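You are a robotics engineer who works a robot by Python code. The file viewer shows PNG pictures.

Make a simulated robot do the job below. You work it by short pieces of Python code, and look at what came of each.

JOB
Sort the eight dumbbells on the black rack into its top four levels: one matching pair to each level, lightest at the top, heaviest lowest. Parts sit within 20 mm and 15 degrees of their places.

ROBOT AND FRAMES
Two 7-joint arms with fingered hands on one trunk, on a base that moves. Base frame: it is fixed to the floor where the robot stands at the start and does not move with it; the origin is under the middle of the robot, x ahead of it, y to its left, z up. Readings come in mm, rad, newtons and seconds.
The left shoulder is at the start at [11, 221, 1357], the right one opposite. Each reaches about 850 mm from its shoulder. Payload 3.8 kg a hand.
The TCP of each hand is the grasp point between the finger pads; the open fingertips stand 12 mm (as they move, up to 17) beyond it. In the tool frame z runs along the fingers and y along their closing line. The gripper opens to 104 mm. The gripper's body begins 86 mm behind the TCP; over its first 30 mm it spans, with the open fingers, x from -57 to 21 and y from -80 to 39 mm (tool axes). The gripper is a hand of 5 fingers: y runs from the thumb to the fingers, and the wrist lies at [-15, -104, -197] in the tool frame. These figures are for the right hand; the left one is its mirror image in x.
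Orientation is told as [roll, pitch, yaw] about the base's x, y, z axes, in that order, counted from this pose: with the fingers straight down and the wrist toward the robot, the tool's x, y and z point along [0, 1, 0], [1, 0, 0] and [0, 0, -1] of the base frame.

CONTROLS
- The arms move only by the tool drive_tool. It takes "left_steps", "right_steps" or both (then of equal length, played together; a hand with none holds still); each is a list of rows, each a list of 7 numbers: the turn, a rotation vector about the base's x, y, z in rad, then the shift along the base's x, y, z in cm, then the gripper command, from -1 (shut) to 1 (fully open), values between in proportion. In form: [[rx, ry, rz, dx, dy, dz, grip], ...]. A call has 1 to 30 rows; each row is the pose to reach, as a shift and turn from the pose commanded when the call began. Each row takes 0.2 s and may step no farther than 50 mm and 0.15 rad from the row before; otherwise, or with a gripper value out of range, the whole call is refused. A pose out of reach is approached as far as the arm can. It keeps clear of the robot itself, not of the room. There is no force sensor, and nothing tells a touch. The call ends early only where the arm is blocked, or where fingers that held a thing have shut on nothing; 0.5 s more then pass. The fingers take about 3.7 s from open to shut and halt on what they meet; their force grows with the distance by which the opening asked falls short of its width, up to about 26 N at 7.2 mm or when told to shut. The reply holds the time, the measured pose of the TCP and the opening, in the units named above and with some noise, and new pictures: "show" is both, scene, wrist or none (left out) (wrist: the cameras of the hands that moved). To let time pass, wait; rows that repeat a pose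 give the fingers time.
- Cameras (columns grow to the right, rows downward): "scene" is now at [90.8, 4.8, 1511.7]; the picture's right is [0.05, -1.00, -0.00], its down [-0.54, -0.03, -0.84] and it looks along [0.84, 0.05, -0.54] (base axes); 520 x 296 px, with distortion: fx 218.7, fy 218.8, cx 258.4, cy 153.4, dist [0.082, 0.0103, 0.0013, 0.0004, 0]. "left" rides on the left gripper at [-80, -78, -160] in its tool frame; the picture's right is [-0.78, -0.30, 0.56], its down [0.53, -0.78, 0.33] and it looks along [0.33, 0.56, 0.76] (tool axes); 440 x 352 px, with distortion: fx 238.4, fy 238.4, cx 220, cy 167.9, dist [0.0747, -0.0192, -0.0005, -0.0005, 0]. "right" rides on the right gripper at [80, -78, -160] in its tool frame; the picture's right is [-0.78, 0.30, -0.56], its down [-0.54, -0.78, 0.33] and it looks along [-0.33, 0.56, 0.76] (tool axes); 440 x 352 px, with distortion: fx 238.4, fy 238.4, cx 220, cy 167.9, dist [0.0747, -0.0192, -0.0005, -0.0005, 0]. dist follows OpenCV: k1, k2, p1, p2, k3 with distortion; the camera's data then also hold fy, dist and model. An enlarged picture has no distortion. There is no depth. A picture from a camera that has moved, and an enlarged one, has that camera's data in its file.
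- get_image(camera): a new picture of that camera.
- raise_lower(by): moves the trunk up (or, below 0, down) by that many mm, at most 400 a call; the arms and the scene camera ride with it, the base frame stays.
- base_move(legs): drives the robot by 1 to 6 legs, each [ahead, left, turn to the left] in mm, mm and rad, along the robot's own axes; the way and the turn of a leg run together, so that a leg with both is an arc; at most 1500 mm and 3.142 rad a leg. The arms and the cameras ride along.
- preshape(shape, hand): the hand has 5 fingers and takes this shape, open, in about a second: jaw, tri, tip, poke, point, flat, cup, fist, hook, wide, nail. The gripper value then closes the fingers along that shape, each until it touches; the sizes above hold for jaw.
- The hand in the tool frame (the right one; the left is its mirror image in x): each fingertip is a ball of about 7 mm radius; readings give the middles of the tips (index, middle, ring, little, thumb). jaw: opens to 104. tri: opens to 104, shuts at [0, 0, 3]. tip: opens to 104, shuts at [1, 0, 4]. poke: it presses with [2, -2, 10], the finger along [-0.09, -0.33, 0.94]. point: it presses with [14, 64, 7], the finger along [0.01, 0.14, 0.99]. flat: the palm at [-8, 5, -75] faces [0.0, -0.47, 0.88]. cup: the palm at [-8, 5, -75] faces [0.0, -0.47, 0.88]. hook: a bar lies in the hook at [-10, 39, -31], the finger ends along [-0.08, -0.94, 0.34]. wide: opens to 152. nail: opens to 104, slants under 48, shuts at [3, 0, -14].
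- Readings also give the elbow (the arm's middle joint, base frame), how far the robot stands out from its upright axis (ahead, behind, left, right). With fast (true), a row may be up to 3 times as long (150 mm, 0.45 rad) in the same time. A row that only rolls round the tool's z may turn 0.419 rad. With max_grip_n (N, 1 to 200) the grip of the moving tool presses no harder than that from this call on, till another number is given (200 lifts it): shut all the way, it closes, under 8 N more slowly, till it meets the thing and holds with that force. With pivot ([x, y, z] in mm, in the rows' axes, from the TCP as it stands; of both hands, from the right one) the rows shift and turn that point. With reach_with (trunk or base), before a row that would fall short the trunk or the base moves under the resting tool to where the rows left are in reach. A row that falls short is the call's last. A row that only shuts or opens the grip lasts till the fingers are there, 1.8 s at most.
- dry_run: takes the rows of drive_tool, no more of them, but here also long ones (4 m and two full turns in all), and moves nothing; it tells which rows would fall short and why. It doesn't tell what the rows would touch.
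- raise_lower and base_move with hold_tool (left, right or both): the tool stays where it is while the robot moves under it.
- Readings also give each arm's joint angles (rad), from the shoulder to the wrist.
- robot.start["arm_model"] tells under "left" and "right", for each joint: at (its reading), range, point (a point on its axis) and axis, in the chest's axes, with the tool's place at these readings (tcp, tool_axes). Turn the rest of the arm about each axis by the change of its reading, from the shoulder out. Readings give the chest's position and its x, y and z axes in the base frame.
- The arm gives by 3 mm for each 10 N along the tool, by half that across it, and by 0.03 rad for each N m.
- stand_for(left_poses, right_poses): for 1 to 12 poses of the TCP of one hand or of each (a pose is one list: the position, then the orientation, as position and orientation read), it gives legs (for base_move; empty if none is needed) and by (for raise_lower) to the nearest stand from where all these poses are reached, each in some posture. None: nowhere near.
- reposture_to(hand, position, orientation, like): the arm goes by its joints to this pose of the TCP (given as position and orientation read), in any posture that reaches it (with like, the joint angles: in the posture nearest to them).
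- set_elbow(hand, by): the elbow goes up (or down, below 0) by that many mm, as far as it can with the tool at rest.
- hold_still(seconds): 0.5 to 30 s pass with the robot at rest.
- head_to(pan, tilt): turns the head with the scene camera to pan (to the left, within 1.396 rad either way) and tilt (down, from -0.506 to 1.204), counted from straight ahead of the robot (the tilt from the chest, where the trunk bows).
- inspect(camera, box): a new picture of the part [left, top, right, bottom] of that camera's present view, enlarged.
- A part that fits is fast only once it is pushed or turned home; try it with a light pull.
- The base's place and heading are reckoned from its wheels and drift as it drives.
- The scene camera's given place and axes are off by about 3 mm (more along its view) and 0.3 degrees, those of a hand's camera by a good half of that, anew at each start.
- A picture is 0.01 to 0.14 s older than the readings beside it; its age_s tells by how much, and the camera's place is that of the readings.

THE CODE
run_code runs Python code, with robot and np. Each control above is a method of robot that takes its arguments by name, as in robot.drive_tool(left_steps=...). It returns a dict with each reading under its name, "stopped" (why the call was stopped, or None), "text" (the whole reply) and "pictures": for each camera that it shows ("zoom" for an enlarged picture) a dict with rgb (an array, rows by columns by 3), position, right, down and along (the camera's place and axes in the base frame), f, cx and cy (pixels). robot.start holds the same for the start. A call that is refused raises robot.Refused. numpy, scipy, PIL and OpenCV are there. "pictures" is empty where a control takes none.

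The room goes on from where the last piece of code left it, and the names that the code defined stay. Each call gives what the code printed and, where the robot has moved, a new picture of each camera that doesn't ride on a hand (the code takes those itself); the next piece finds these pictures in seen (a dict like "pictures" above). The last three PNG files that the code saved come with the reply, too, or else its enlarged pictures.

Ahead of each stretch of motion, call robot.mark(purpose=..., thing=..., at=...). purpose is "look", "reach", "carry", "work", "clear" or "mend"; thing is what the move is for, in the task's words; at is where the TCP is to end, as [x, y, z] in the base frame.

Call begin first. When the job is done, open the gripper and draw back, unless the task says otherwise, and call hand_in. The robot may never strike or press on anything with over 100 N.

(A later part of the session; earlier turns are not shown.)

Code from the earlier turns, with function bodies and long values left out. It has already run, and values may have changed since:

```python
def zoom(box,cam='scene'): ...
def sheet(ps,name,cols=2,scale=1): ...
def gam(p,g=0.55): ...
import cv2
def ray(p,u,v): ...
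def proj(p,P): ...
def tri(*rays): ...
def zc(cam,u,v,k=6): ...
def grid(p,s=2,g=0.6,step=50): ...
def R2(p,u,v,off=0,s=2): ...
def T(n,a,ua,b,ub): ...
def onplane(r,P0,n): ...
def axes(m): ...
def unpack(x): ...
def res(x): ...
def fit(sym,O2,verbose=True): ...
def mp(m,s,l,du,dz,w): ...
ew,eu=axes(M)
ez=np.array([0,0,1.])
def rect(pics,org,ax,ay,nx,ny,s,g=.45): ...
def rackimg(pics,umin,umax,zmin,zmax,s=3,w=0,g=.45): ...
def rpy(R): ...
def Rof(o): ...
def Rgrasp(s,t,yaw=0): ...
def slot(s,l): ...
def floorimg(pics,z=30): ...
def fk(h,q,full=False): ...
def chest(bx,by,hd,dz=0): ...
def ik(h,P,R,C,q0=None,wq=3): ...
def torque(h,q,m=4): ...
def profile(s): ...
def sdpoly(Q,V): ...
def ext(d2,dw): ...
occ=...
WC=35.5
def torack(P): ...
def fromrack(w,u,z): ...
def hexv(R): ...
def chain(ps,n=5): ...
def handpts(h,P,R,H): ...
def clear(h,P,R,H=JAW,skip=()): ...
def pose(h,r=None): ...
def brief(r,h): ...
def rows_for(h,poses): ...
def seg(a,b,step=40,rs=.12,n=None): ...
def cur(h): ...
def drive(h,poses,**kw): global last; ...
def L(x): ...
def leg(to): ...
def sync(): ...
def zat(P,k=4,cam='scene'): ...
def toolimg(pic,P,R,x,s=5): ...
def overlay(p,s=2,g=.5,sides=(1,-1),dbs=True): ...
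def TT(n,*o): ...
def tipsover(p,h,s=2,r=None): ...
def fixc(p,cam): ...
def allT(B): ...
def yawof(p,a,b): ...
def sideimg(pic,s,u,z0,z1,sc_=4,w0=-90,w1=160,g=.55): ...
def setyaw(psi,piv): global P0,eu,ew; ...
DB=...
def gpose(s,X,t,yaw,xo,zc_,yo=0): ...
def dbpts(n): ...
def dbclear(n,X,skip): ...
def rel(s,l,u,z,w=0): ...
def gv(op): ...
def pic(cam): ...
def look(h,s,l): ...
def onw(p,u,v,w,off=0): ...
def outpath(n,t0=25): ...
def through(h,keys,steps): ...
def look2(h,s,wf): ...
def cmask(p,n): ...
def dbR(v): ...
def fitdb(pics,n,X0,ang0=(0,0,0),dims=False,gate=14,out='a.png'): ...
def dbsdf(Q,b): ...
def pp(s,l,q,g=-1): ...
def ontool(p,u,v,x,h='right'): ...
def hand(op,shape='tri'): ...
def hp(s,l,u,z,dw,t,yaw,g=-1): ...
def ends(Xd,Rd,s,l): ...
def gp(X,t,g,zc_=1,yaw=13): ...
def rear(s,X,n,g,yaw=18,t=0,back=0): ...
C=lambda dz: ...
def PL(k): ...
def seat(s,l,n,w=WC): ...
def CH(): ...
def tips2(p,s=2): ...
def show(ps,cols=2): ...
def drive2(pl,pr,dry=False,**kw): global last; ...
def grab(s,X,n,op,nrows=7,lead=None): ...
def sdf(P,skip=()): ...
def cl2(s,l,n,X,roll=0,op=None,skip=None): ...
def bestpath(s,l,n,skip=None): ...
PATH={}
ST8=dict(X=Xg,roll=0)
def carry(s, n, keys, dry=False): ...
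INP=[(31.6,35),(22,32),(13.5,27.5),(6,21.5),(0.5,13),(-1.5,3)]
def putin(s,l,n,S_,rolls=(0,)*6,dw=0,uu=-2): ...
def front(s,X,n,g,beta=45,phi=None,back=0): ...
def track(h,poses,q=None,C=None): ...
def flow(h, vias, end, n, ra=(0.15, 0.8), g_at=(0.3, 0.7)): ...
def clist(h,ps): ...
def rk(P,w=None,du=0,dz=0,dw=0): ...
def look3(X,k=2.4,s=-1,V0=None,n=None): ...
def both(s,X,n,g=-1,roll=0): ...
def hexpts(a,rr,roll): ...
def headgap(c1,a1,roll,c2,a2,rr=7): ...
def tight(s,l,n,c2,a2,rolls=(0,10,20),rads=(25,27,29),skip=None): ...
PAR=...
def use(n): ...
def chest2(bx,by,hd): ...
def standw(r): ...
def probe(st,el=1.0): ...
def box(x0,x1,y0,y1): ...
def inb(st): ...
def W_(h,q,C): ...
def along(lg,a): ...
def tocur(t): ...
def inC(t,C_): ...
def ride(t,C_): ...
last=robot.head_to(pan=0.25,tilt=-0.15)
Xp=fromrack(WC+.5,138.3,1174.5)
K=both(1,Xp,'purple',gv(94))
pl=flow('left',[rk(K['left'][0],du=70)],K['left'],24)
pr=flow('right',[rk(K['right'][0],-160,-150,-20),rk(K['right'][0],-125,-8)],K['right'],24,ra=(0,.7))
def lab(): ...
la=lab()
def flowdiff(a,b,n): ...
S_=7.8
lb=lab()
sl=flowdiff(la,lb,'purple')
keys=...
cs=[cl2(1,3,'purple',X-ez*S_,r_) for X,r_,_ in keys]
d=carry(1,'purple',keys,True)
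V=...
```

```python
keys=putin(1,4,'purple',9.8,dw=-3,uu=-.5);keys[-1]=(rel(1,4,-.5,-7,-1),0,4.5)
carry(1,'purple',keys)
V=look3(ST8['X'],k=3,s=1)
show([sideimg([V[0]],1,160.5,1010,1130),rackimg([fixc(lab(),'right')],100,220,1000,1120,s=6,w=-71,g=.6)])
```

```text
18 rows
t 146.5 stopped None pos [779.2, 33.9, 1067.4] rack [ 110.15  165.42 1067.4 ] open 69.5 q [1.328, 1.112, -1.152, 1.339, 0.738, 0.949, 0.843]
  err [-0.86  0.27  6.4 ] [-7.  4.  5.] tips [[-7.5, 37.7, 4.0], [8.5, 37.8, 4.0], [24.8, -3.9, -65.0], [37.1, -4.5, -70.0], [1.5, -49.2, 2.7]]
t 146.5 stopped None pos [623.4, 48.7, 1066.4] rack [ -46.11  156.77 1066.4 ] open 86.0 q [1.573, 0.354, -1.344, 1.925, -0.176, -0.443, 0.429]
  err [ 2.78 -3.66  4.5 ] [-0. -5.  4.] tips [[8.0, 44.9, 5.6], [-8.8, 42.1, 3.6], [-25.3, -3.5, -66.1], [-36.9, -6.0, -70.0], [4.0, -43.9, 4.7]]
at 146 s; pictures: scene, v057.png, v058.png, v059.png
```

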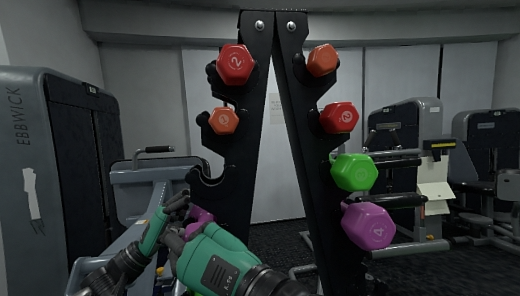

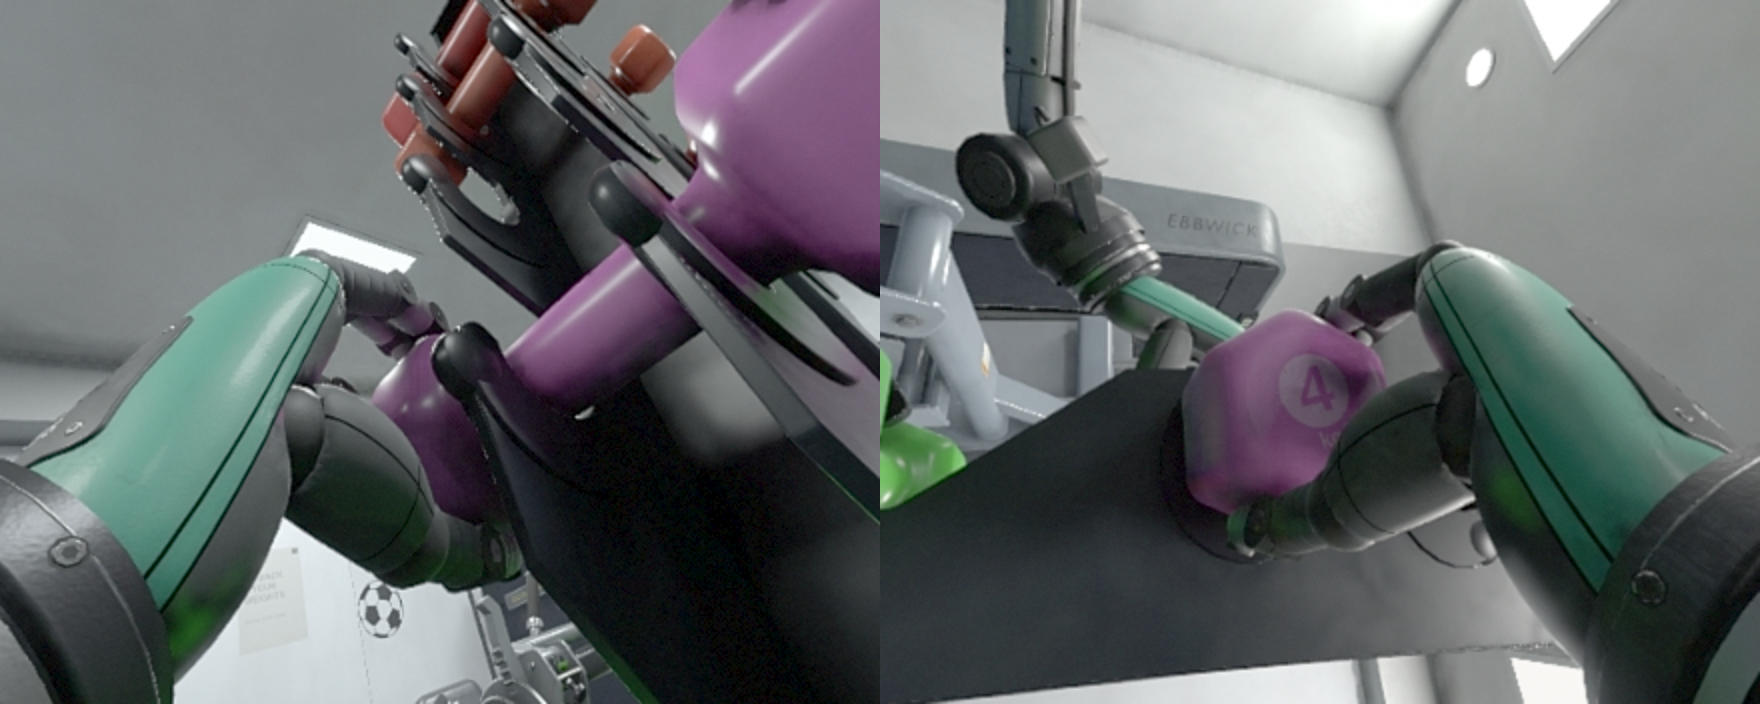

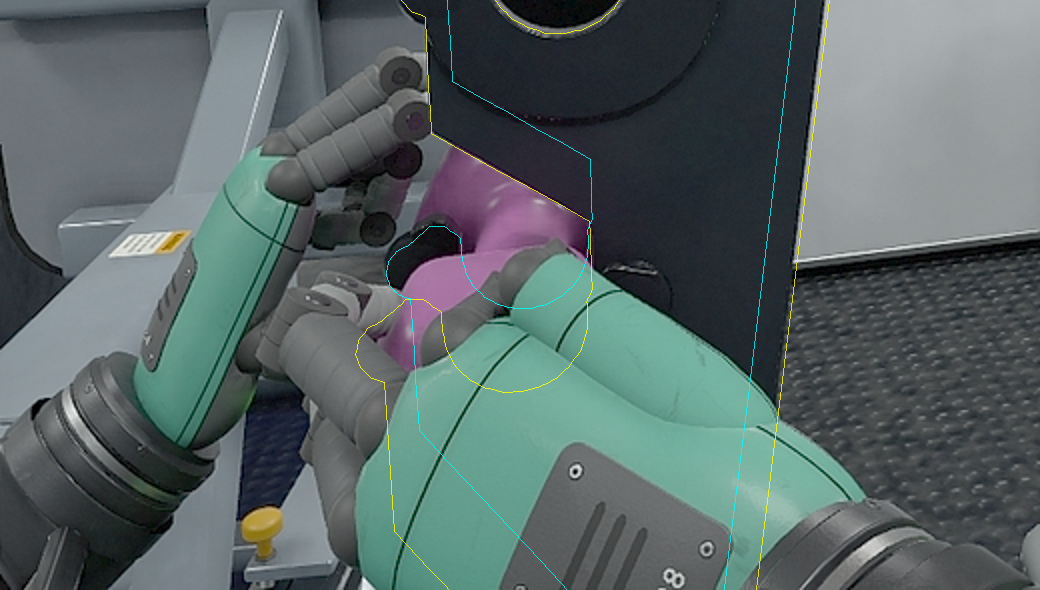

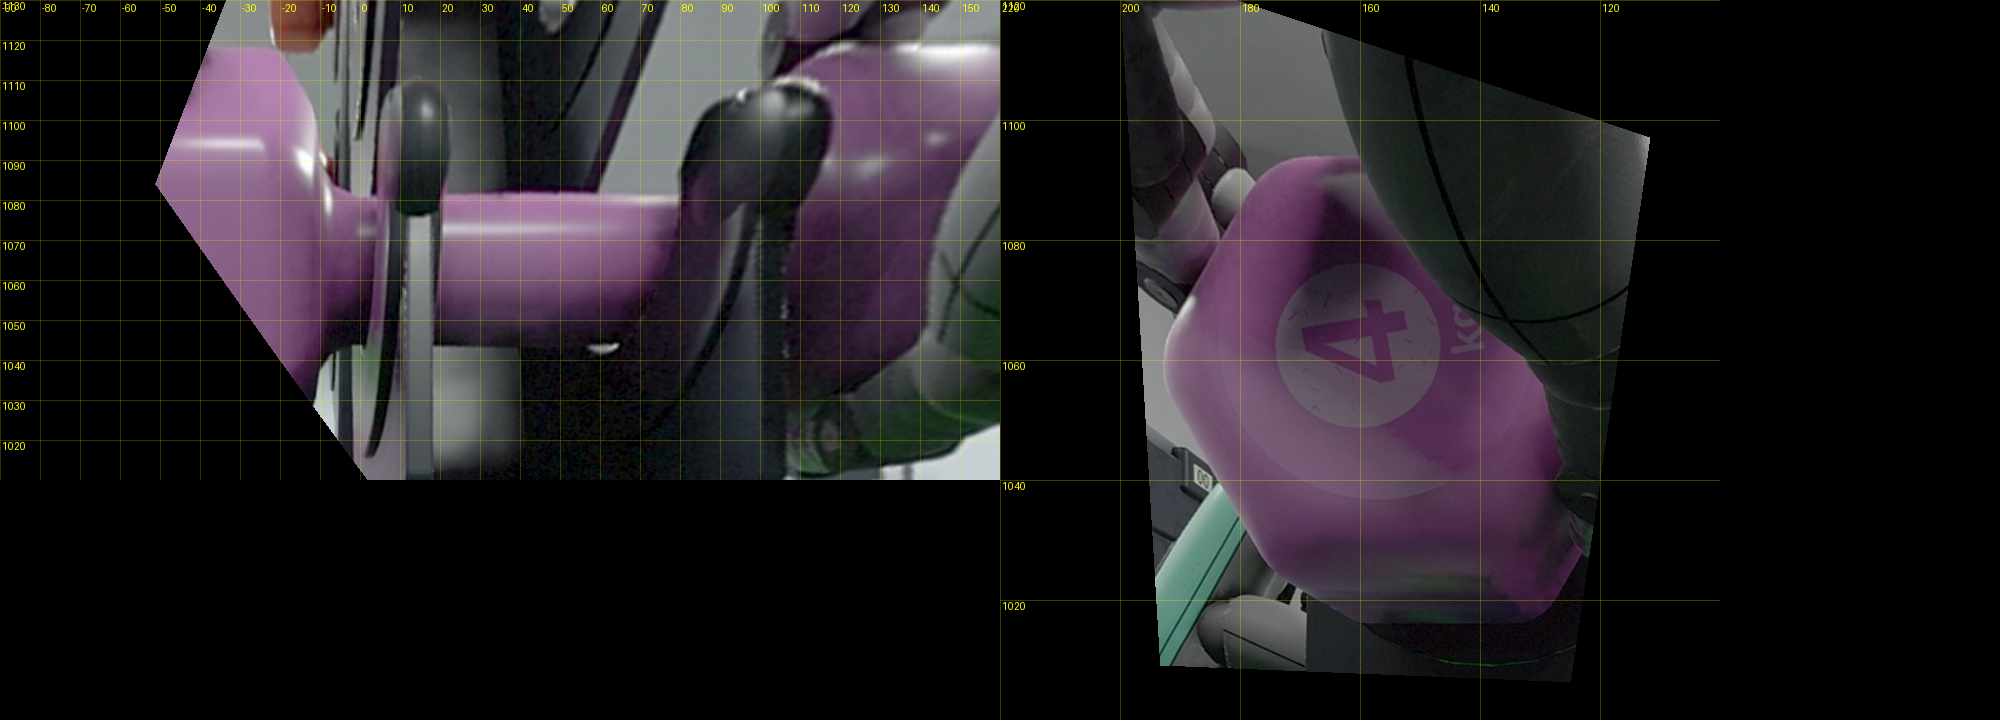

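```python
occ[1,4]='purple';DB['orange'].update(r=13.2,rr=6);PAR['orange'].update(BK=[1.5,0]);PAR['red'].update(BK=[1.5,1]);PAR['green'].update(BK=[3,1])
use('orange');Xo=fromrack(WC,111,1275.5);K=both(1,Xo,'orange',gv(64))
oL=cur('left')[:2]+(gv(96),);oR=cur('right')[:2]+(gv(96),)
pl=flow(oL,[rk(oL[0],du=72),rk(oL[0],du=72,dz=90),rk(K['left'][0],du=70)],K['left'],20,g_at=(.35,.75))
pr=flow(oR,[rk(oR[0],-112),rk(oR[0],-108,dz=90),rk(K['right'][0],-90)],K['right'],20,g_at=(.35,.75))
print(clist('left',pl),clist('right',pr),clear('left',*K['left'][:2],hand(64)));print(drive2(pl,pr,True)[:100])
for n,l in(('orange',2),('red',2)):
    use(n);print(n,l);PATH[n,l]=bestpath(1,l,n,[(1,2)] if n=='orange' else [(1,1),(1,2)])
use('orange')
```

```text
[7.5, 9.2, 11.9, 19.2, 32.5, 37.9, 30.2, 26.2, 34.0, 42.1, 44.0, 32.3, 28.8, 29.1, 26.0, 20.9, 15.7, 10.2, 8.6, 8.6] [9.0, 10.4, 12.1, 18.0, 28.2, 32.0, 33.0, 36.9, 45.1, 61.2, 77.5, 61.4, 48.5, 40.1, 32.6, 22.2, 13.6, 9.1, 8.2, 8.2] (8.6, array([  0., -39.,   2.]))
every row is in reach
left fingertips at the last pose, as now bent (base frame): [[751.0, -20.0, 13
orange 2
   [1.1, 3.1] (7.7, 14.7, 7.7, 17.2)
   [2.0, 12.7] (7.7, 14.7, 8.0, 14.2)
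   [6.9, 21.0] (7.0, 13.3, 9.1, 12.8)
   [14.7, 26.0] (5.4, 14.1, 10.1, 14.3)
   [22.3, 30.6] (5.7, 14.7, 12.0, 16.7)
   [31.4, 33.4] (7.7, 14.7, 14.9, 21.3)
red 2
   [0.1, 3.0] (7.2, 13.7, 8.6, 26.5)
   [1.0, 13.0] (7.2, 13.7, 9.0, 26.5)
   [6.9, 21.0] (5.5, 13.7, 10.7, 26.5)
   [14.7, 26.0] (3.9, 13.7, 12.1, 27.9)
   [22.3, 30.6] (4.2, 13.7, 14.2, 31.0)
   [31.4, 33.4] (6.2, 13.7, 17.3, 32.9)
at 146 s; pictures: scene
```

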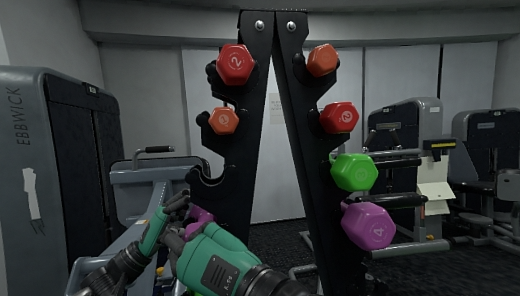

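```python
robot.mark(purpose='clear',thing='purple 4 kg dumbbell, level 4 left',at=L(oL[0]))
drive2([oL],[oR])
if min(last['left_opening'],last['right_opening'])>90:
    robot.mark(purpose='reach',thing='orange 1 kg dumbbell, left side level 2',at=L(K['left'][0]))
    drive2(pl+[K['left'][:2]+(-1,)],pr+[K['right'][:2]+(-1,)])
    V=look3(Xo,k=3,s=1);ST8.update(X=Xo,roll=0)
    show([grid(zc('left',250,195,2.5)),grid(lab())])
```

```text
t 149.2 stopped None pos [780.4, 33.3, 1061.2] rack [ 111.43  165.01 1061.2 ] open 93.8 q [1.323, 1.096, -1.155, 1.311, 0.724, 0.967, 0.846]
  err [ 0.34 -0.33  0.2 ] [-4. -1.  3.] tips [[-8.8, 53.5, 5.2], [9.0, 55.0, 4.1], [25.2, -6.7, -56.1], [36.3, -7.2, -62.2], [0.5, -56.1, 1.9]]
t 149.2 stopped None pos [620.9, 52.7, 1064.6] rack [ -49.18  160.36 1064.6 ] open 91.3 q [1.566, 0.347, -1.344, 1.923, -0.182, -0.452, 0.429]
  err [0.28 0.34 2.7 ] [ 2. -4.  1.] tips [[8.3, 48.0, 5.7], [-9.8, 46.5, 4.4], [-25.3, -3.5, -66.1], [-36.9, -6.0, -70.0], [3.8, -48.5, 4.4]]
t 156.1 stopped None pos [760.2, -16.9, 1276.2] rack [  98.96  112.35 1276.2 ] open 37.4 q [1.789, 0.946, -1.155, 1.208, 0.426, 0.716, 1.365]
  err [ 1.17 -1.8   0.7 ] [-3.  5.  7.] tips [[-8.2, 27.4, 3.3], [9.1, 27.8, 4.3], [25.8, -6.5, -65.3], [37.9, -5.8, -70.7], [-0.5, -27.9, 3.0]]
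t 156.1 stopped None pos [632.9, -0.3, 1275.0] rack [ -29.39  109.74 1275.  ] open 36.1 q [2.126, 0.389, -1.339, 1.696, 0.44, -0.349, 0.276]
  err [ 1.91 -1.36 -0.84] [-1.  3. -0.] tips [[9.0, 27.8, 3.4], [-8.7, 26.9, 4.0], [-24.9, -5.5, -65.2], [-36.9, -6.0, -70.0], [-0.2, -27.8, 2.5]]
at 156 s; pictures: scene, v060.png, v061.png, v062.png
```

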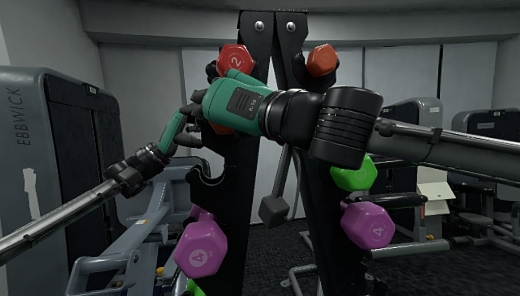

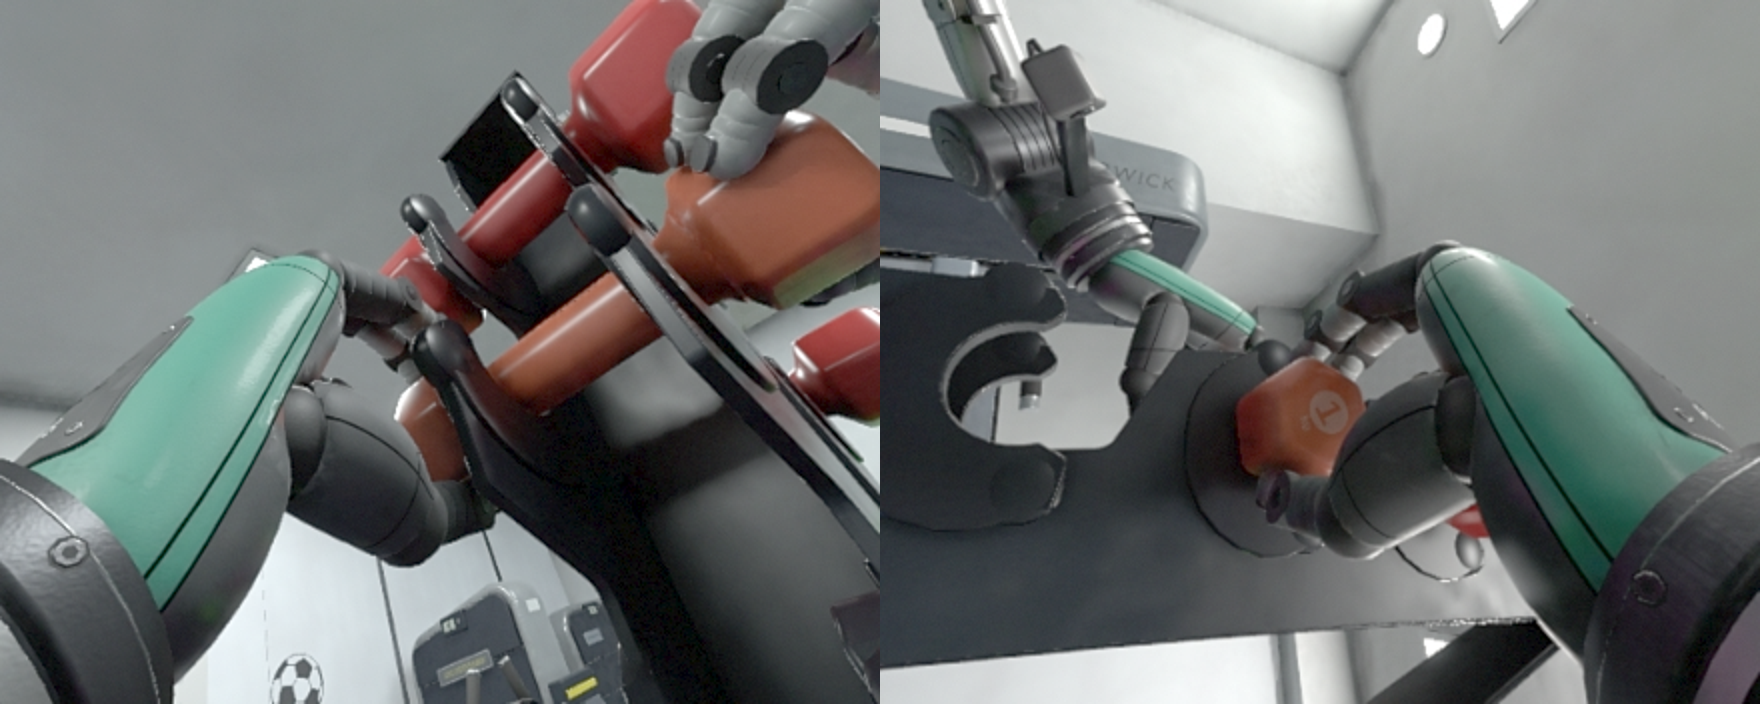

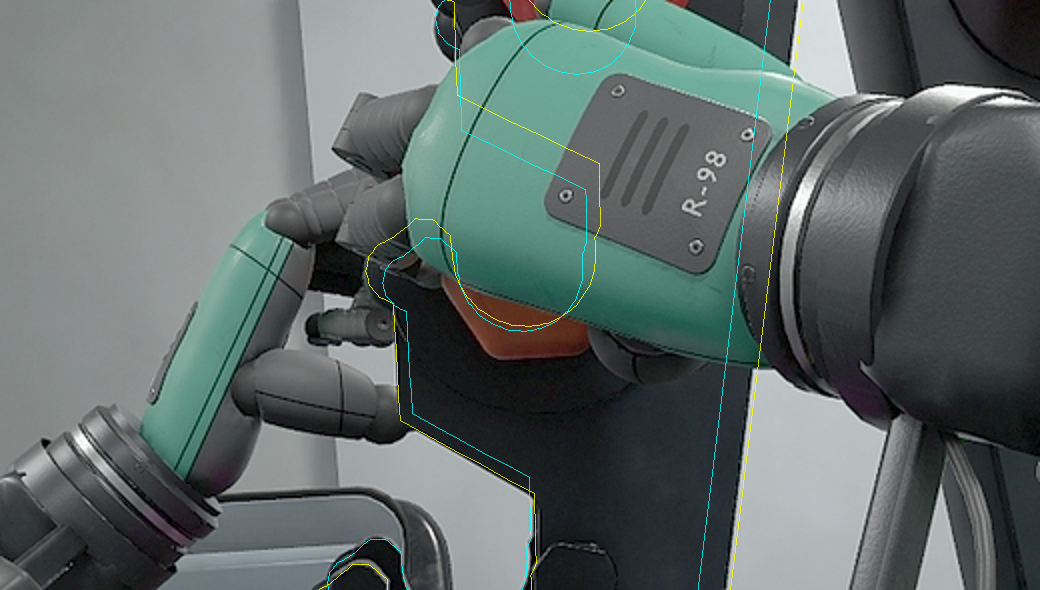

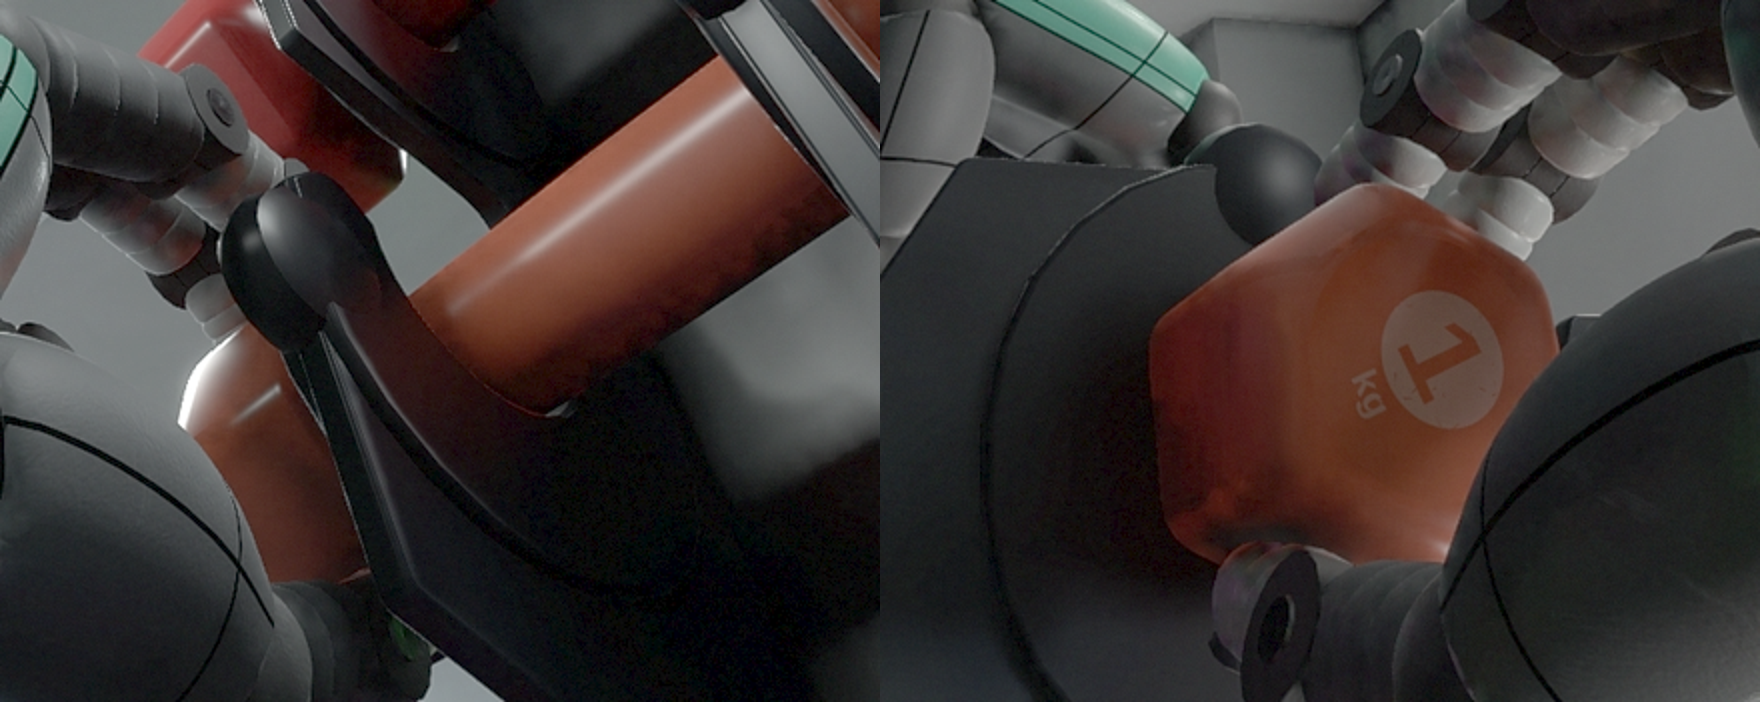

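```python
robot.mark(purpose='carry',thing='orange 1 kg dumbbell, parked on level 3 left to free level 2',at=L(both(1,seat(1,3,'orange'),'orange')['left'][0]))
S_=2;la=lab()
P2=[(0,3),(1.5,13),(6.9,21),(14.7,26.2),(22.3,30.4),(32,33)]
keys=[(rel(1,2,u,z+S_,-1),0,6) for u,z in P2]+[(rel(1,2,52,30+S_,-1),0,11),(rel(1,2,70,17+S_,-1),0,13),(rel(1,2,78,-5+S_,-1),0,14),(rel(1,2,78,-35+S_,-1),0,16),(rel(1,3,50,46+S_,-1),0,14),(rel(1,3,42,37+S_,-1),0,8)]
cs=[cl2(1,2,'orange',X-ez*S_,r_) for X,r_,_ in keys];print(cs)
d=carry(1,'orange',keys,True);print(d[:100])
if d.startswith('every') and min(min(c) for c in cs)>3:
    carry(1,'orange',keys);del occ[1,2]
    lc=lab();flowdiff(la,lc,'orange')
    V=look3(ST8['X'],k=3,s=1)
    show([sideimg([V[0]],1,181,1160,1280),rackimg([fixc(lc,'right')],120,240,1160,1280,s=6,w=-44.5,g=.6)])
```

```text
[(8.8, 13.7, 6.4, 17.9), (8.2, 13.8, 7.0, 14.6), (7.0, 13.3, 8.2, 13.6), (5.6, 13.7, 9.2, 15.1), (5.8, 13.7, 11.1, 17.5), (7.3, 13.7, 14.0, 22.5), (12.8, 14.2, 19.4, 23.3), (14.6, 14.7, 29.8, 23.0), (16.9, 15.7, 35.5, 25.4), (23.5, 21.0, 28.9, 27.4), (24.1, 21.9, 22.3, 31.0), (13.3, 14.6, 17.2, 26.3)]
25 rows
every row is in reach
left fingertips at the last pose, as now bent (base frame): [[761.0, 49.0, 124
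25 rows
t 162.2 stopped None pos [768.3, 52.3, 1218.5] rack [  96.62  181.99 1218.5 ] open 35.9 q [1.669, 1.133, -1.173, 1.285, 0.52, 0.871, 1.307]
  err [-0.2  -1.97 -0.7 ] [1. 4. 9.] tips [[-8.9, 25.5, 4.7], [8.5, 25.5, 3.5], [25.1, -3.9, -66.6], [37.4, -6.4, -71.4], [-0.9, -28.8, 2.9]]
t 162.2 stopped None pos [641.5, 68.3, 1219.0] rack [ -31.14  178.86 1219.  ] open 34.6 q [1.955, 0.216, -1.3, 1.74, 0.169, -0.515, 0.354]
  err [ 1.03 -2.12 -0.54] [ 3.  3. -1.] tips [[9.7, 25.0, 4.5], [-8.4, 25.3, 3.5], [-25.5, -3.0, -65.0], [-37.4, -5.9, -71.0], [0.9, -29.6, 3.2]]
slip mm [-0.92  0.55] 20
at 162 s; pictures: scene, v063.png, v064.png, v065.png
```

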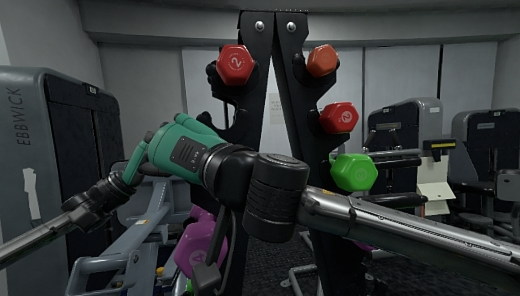

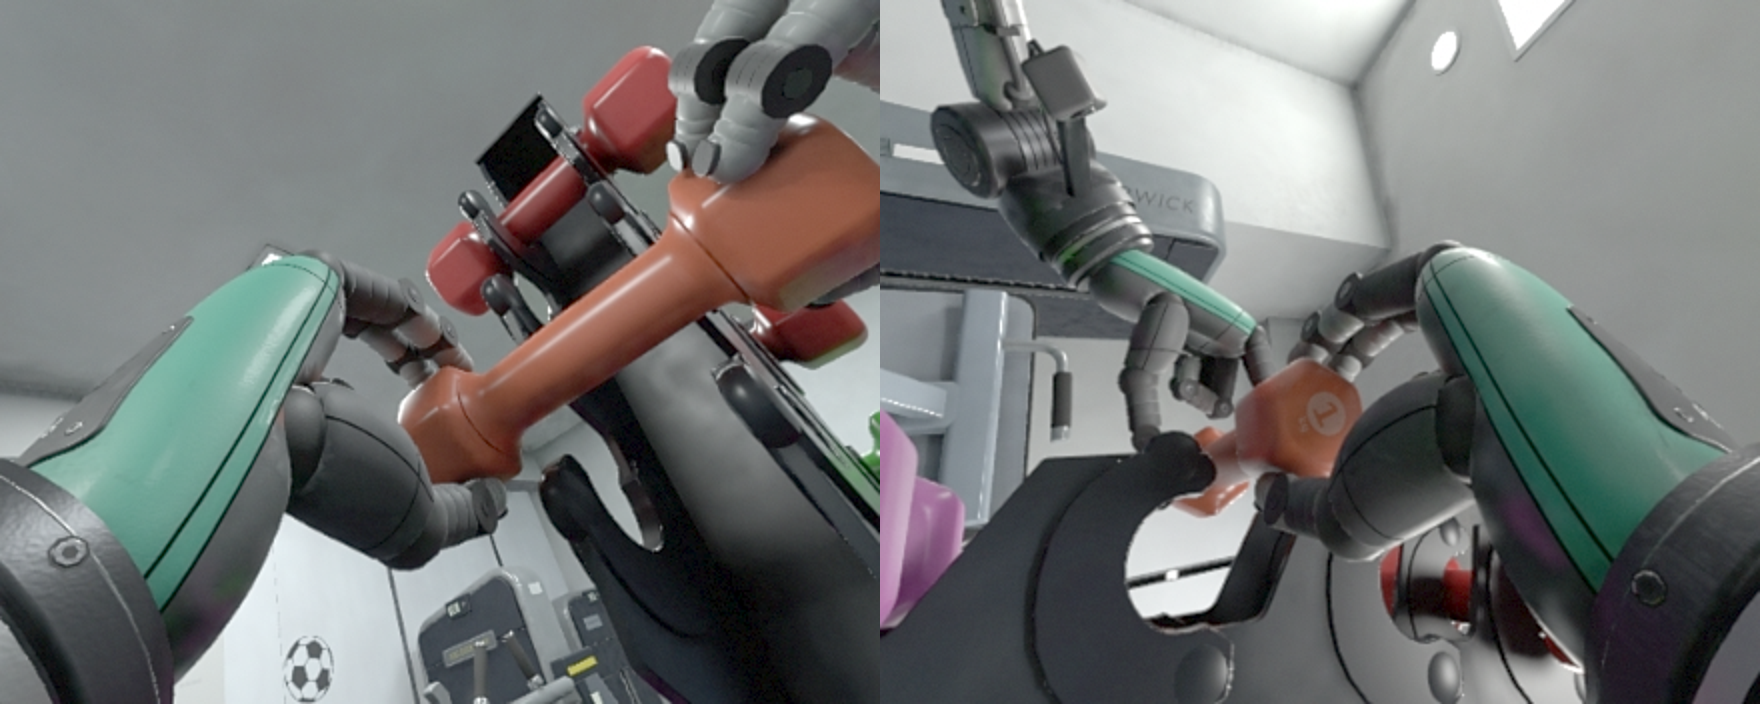

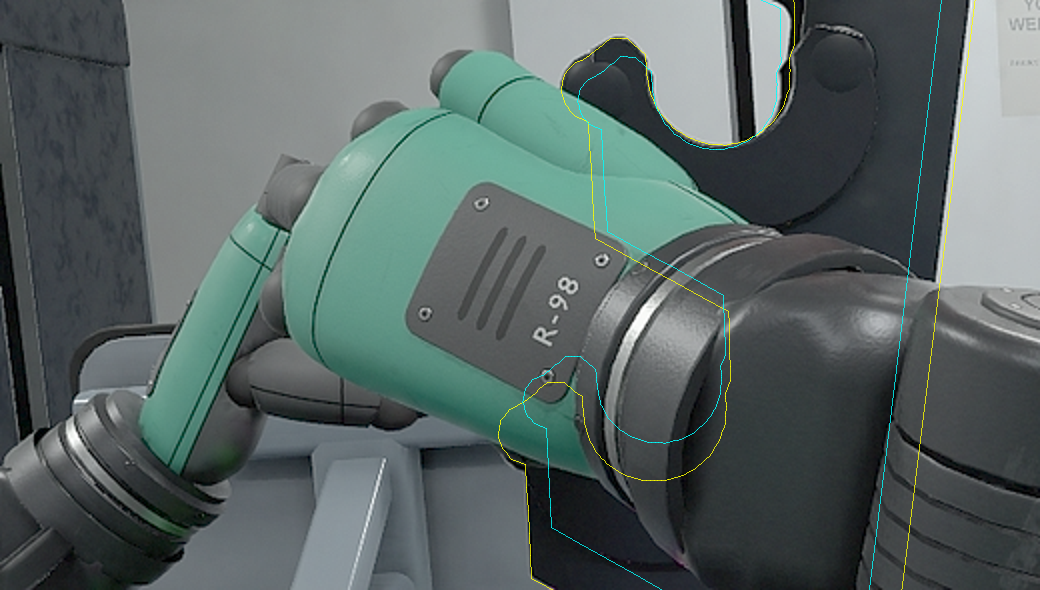

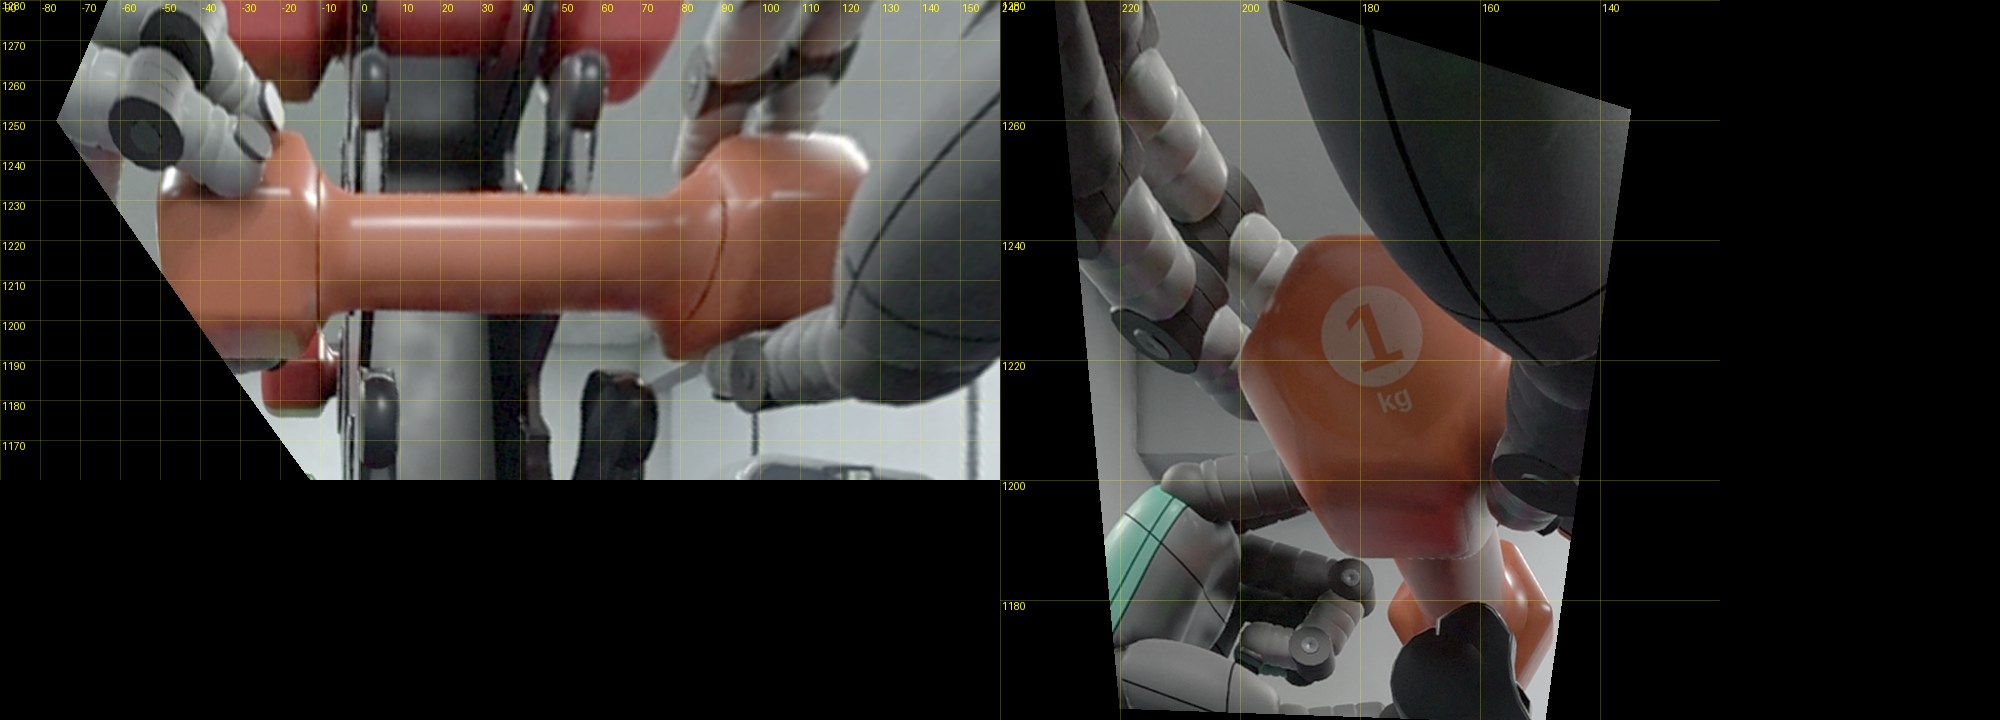

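```python
print(ST8, occ, PAR, INP, P2, DB)
print(putin(1,3,'orange',2,dw=0,uu=1))
```

```text
{'X': array([ 706.73,   60.61, 1219.2 ]), 'roll': 0} {(1, 1): 'red', (1, 5): 'green', (-1, 1): 'orange', (-1, 3): 'green', (-1, 2): 'red', (-1, 4): 'purple', (1, 4): 'purple'} {'purple': {'RY': 17, 'BETA': 10, 'PHI': 60, 'BK': [3, 2]}, 'green': {'RY': 17, 'BETA': 10, 'PHI': 60, 'BK': [3, 1]}, 'red': {'RY': 13, 'BETA': 5, 'PHI': 60, 'BK': [1.5, 1]}, 'orange': {'RY': 9, 'BETA': 5, 'PHI': 60, 'BK': [1.5, 0]}} [(31.6, 35), (22, 32), (13.5, 27.5), (6, 21.5), (0.5, 13), (-1.5, 3)] [(0, 3), (1.5, 13), (6.9, 21), (14.7, 26.2), (22.3, 30.4), (32, 33)] {'orange': {'r': 13.2, 'R': 25, 'L': 160, 'hl': 35, 'a': 22.7, 'rr': 6}, 'red': {'r': 14.7, 'R': 32, 'L': 180, 'hl': 46, 'a': 27.5, 'rr': 8}, 'green': {'r': 15.3, 'R': 37, 'L': 198, 'hl': 54, 'a': 33.3, 'rr': 10}, 'purple': {'r': 17, 'R': 42, 'L': 214, 'hl': 58, 'a': 37.5, 'rr': 10.5}}
[(array([ 706.16,   50.18, 1217.2 ]), 0, 6), (array([ 704.73,   40.68, 1214.2 ]), 0, 6), (array([ 703.46,   32.28, 1209.7 ]), 0, 6), (array([ 702.33,   24.86, 1203.7 ]), 0, 6), (array([ 701.51,   19.42, 1195.2 ]), 0, 6), (array([ 701.21,   17.45, 1185.2 ]), 0, 6), (array([ 701.59,   19.92, 1170.7 ]), 0, 4)]
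at 162 s; pictures: none, as the robot has not moved
```

```python
robot.mark(purpose='carry',thing='orange 1 kg dumbbell (left), parked on level 3',at=L(both(1,seat(1,3,'orange'),'orange')['left'][0]))
r=carry(1,'orange',putin(1,3,'orange',2,dw=0,uu=1))
occ[1,3]='orange'
V=look3(seat(1,3,'orange'),2.4,s=1)
```

```text
16 rows
t 165.9 stopped None pos [762.7, 11.9, 1170.5] rack [  97.12  141.2  1170.5 ] open 35.7 q [1.552, 1.058, -1.143, 1.297, 0.56, 0.871, 1.157]
  err [-0.66 -1.68 -0.2 ] [0. 0. 8.] tips [[-8.9, 25.5, 4.7], [8.8, 26.4, 3.9], [25.1, -3.9, -66.6], [37.4, -6.4, -71.4], [0.3, -28.7, 2.9]]
t 165.9 stopped None pos [637.0, 27.6, 1172.7] rack [ -29.51  137.94 1172.7 ] open 34.4 q [1.799, 0.34, -1.292, 1.836, 0.044, -0.449, 0.367]
  err [ 1.67 -2.13  1.66] [3. 2. 0.] tips [[9.2, 25.0, 4.2], [-8.4, 25.3, 3.5], [-25.5, -3.0, -65.0], [-37.4, -5.9, -71.0], [-0.1, -28.7, 3.5]]
at 166 s; pictures: scene, v066.png, v067.png
```

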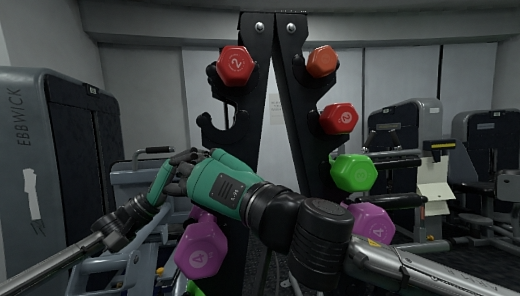

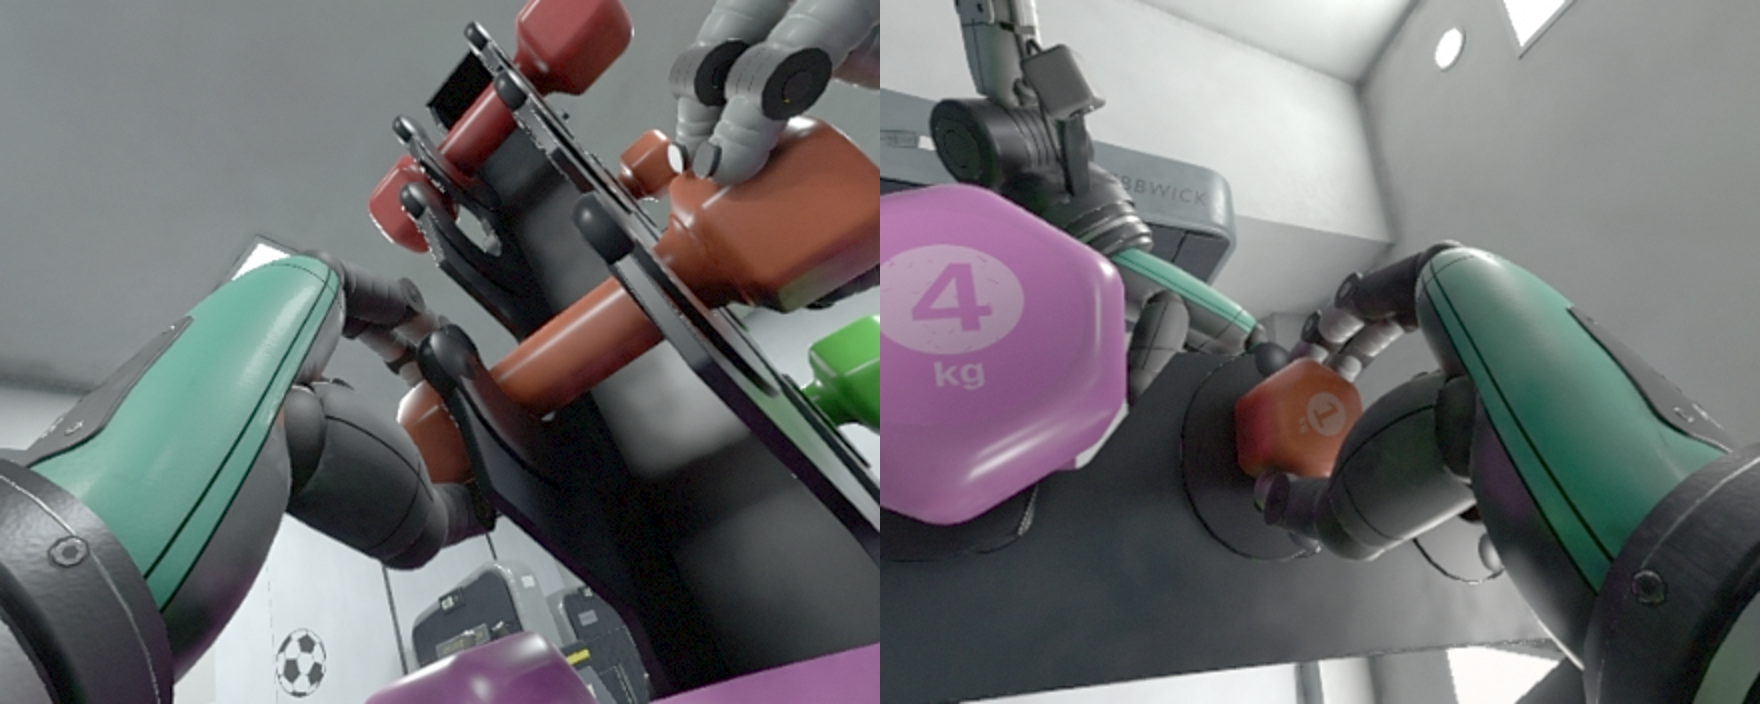

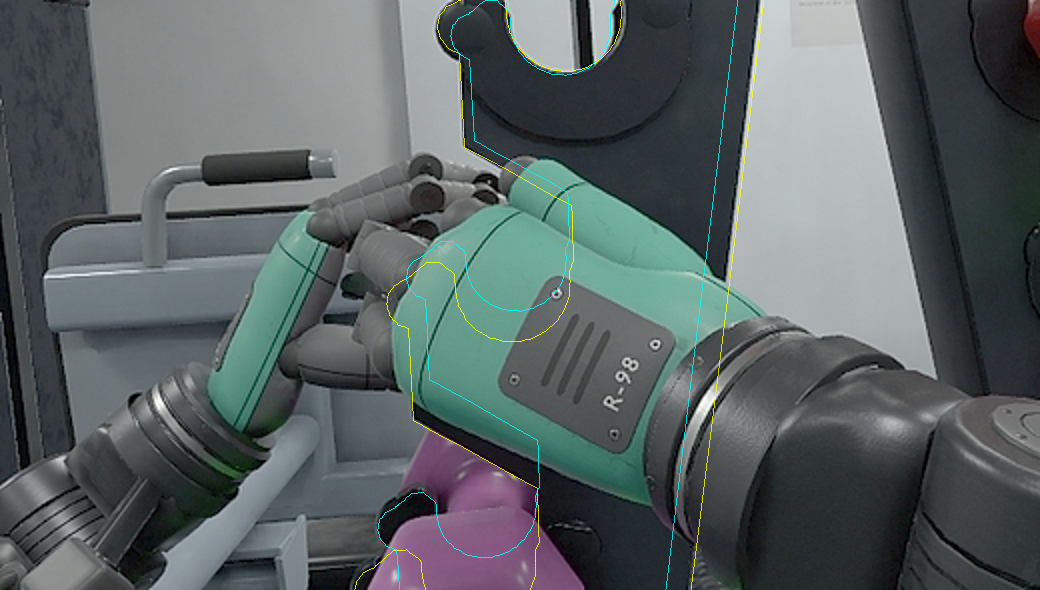

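```python
Xr=fromrack(WC,84.5,1366.3)
sc=fixc(zat(Xr-ew*80,4),'scene')
show([rackimg([sc],20,160,1300,1440,5,-54.5,.6)],1)
use('red')
oL=cur('left')[:2]+(gv(64),);oR=cur('right')[:2]+(gv(64),)
K=both(1,Xr,'red',gv(76))
pl=flow(oL,[rk(oL[0],du=72),rk(K['left'][0],du=95,dz=-30),rk(K['left'][0],du=60)],K['left'],20)
pr=flow(oR,[rk(oR[0],-110),rk(K['right'][0],-105)],K['right'],20)
print(clist('left',pl));print(clist('right',pr))
print(drive2(pl,pr,True))
for u,z in INP[::-1]+[(50,37),(80,30)]: print(u,z,cl2(1,1,'red',rel(1,1,u,z)))
for u,z in P2+[(45,34),(70,36)]: print(u,z,cl2(1,2,'red',rel(1,2,u,z),skip=[(1,1),(1,2)]))
```

```text
[9.1, 10.5, 15.0, 20.5, 24.6, 29.7, 28.4, 28.0, 36.2, 43.4, 39.8, 31.9, 31.1, 31.8, 30.1, 21.3, 14.1, 10.3, 9.6, 9.3]
[7.4, 8.2, 12.7, 21.2, 33.5, 45.6, 54.0, 63.1, 73.9, 76.9, 61.8, 50.7, 41.9, 36.8, 29.5, 19.4, 12.9, 10.5, 10.3, 10.0]
every row is in reach
left fingertips at the last pose, as now bent (base frame): [[751.0, -47.0, 1392.0], [769.0, -45.0, 1392.0], [779.0, 26.0, 1362.0], [791.0, 32.0, 1360.0], [760.0, -45.0, 1337.0]]
right fingertips at the last pose, as now bent (base frame): [[631.0, 0.0, 1371.0], [632.0, -9.0, 1386.0], [560.0, -36.0, 1391.0], [554.0, -43.0, 1401.0], [623.0, -51.0, 1352.0]]
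-1.5 3 (5.8, 13.7, 8.2, 26.5)
0.5 13 (7.6, 13.7, 8.8, 26.5)
6 21.5 (6.9, 13.7, 10.3, 26.5)
13.5 27.5 (5.9, 13.7, 11.5, 27.8)
22 32 (5.9, 13.7, 14.1, 31.4)
31.6 35 (7.8, 13.7, 17.4, 33.2)
50 37 (15.7, 13.8, 23.9, 28.0)
80 30 (28.9, 19.6, 40.3, 28.4)
0 3 (7.3, 13.7, 8.6, 26.5)
1.5 13 (6.7, 13.7, 9.1, 26.5)
6.9 21 (5.5, 13.7, 10.7, 26.5)
14.7 26.2 (4.1, 13.7, 12.1, 27.9)
22.3 30.4 (4.3, 13.7, 14.3, 31.0)
32 33 (5.8, 13.7, 17.6, 32.5)
45 34 (10.4, 13.7, 21.9, 28.4)
70 36 (25.8, 17.9, 34.2, 28.3)
at 166 s; pictures: scene, v068.png
```

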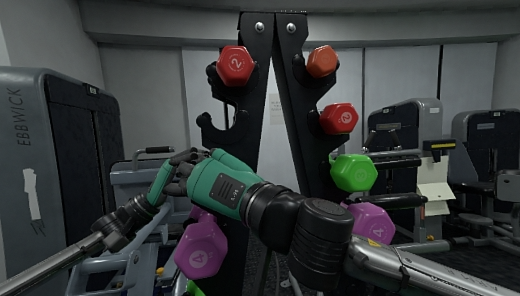

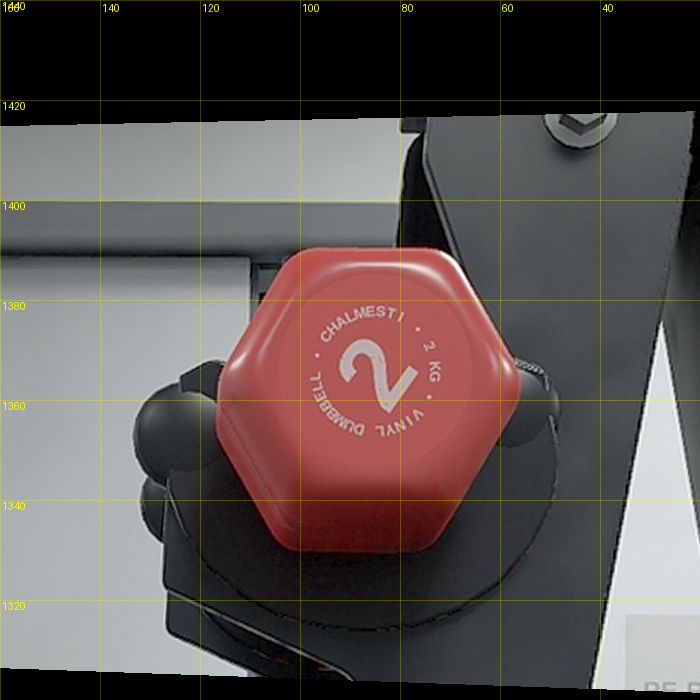

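```python
robot.mark(purpose='clear',thing='orange 1 kg dumbbell (left)',at=L(oL[0]))
r=drive2([oL],[oR])
ops=[r[h]['opening'] if h in r and isinstance(r[h],dict) else None for h in('left','right')]
print(ops, [k for k in r.keys()])
```

```text
t 168.2 stopped None pos [763.5, 12.2, 1169.1] rack [  97.87  141.62 1169.1 ] open 64.2 q [1.552, 1.054, -1.147, 1.288, 0.557, 0.874, 1.162]
  err [ 0.14 -1.38 -1.6 ] [1. 2. 3.] tips [[-8.8, 38.6, 3.6], [8.7, 38.9, 3.2], [25.3, -7.0, -56.1], [36.4, -9.1, -62.2], [-0.3, -40.2, 2.1]]
t 168.2 stopped None pos [635.5, 26.9, 1169.9] rack [ -30.89  137.03 1169.9 ] open 64.5 q [1.796, 0.34, -1.292, 1.834, 0.042, -0.452, 0.365]
  err [ 0.17 -2.83 -1.14] [ 2.  1. -3.] tips [[8.9, 39.8, 4.1], [-7.9, 37.7, 4.2], [-25.9, -7.0, -55.7], [-37.3, -9.3, -61.8], [0.2, -40.0, 3.0]]
[None, None] ['stopped', 'text', 'time', 'left_position', 'left_orientation', 'left_opening', 'left_shape', 'left_fingertips', 'left_joint angles', 'left_elbow', 'right_position', 'right_orientation', 'right_opening', 'right_shape', 'right_fingertips', 'right_joint angles', 'right_elbow', "left joints allow a turn about the tool's z of", "right joints allow a turn about the tool's z of", 'trunk travel left (down, up)', 'robot x, y, heading', 'stands out', 'chest position', 'chest axes', 'head pan, tilt', 'pictures']
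at 168 s; pictures: scene
```

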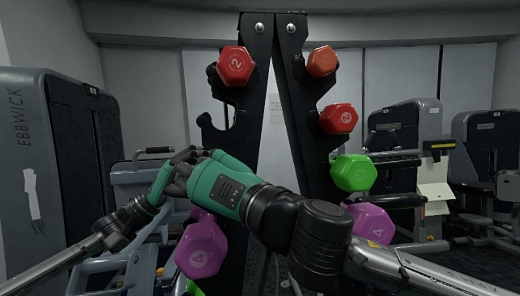

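```python
Vo=[fixc(pic('left'),'left'),fixc(pic('right'),'right')]
robot.mark(purpose='reach',thing='red 2 kg dumbbell (left, level 1)',at=L(K['left'][0]))
r=drive2(pl+[K['left'][:2]+(-1,)],pr+[K['right'][:2]+(-1,)])
ST8.update(X=Xr,roll=0)
V0=look3(Xr,2.4,s=1)
sc=fixc(zat(seat(1,3,'orange')-ew*80,4),'scene')
show([rackimg([sc],80,220,1100,1240,5,-44.5,.6)],1)
```

```text
t 174.7 stopped None pos [757.8, -42.8, 1366.6] rack [ 100.45   86.39 1366.6 ] open 46.0 q [2.007, 0.808, -1.197, 1.058, 0.276, 0.585, 1.534]
  err [-1.43 -1.82  0.3 ] [ 3.  4. -2.] tips [[-8.3, 31.5, 4.6], [9.2, 32.1, 4.5], [25.1, -6.3, -61.9], [36.3, -7.6, -68.1], [0.1, -33.3, 3.3]]
t 174.7 stopped None pos [624.1, -26.2, 1367.7] rack [ -34.23   82.82 1367.7 ] open 46.2 q [2.457, 0.403, -1.518, 1.501, 0.976, -0.187, 0.038]
  err [ 1.52 -1.73  1.06] [ 0.  0. -3.] tips [[8.1, 32.7, 4.0], [-8.2, 33.5, 3.8], [-23.9, -7.0, -60.3], [-35.9, -8.5, -66.0], [0.5, -32.2, 3.3]]
at 175 s; pictures: scene, v069.png, v070.png, v071.png
```

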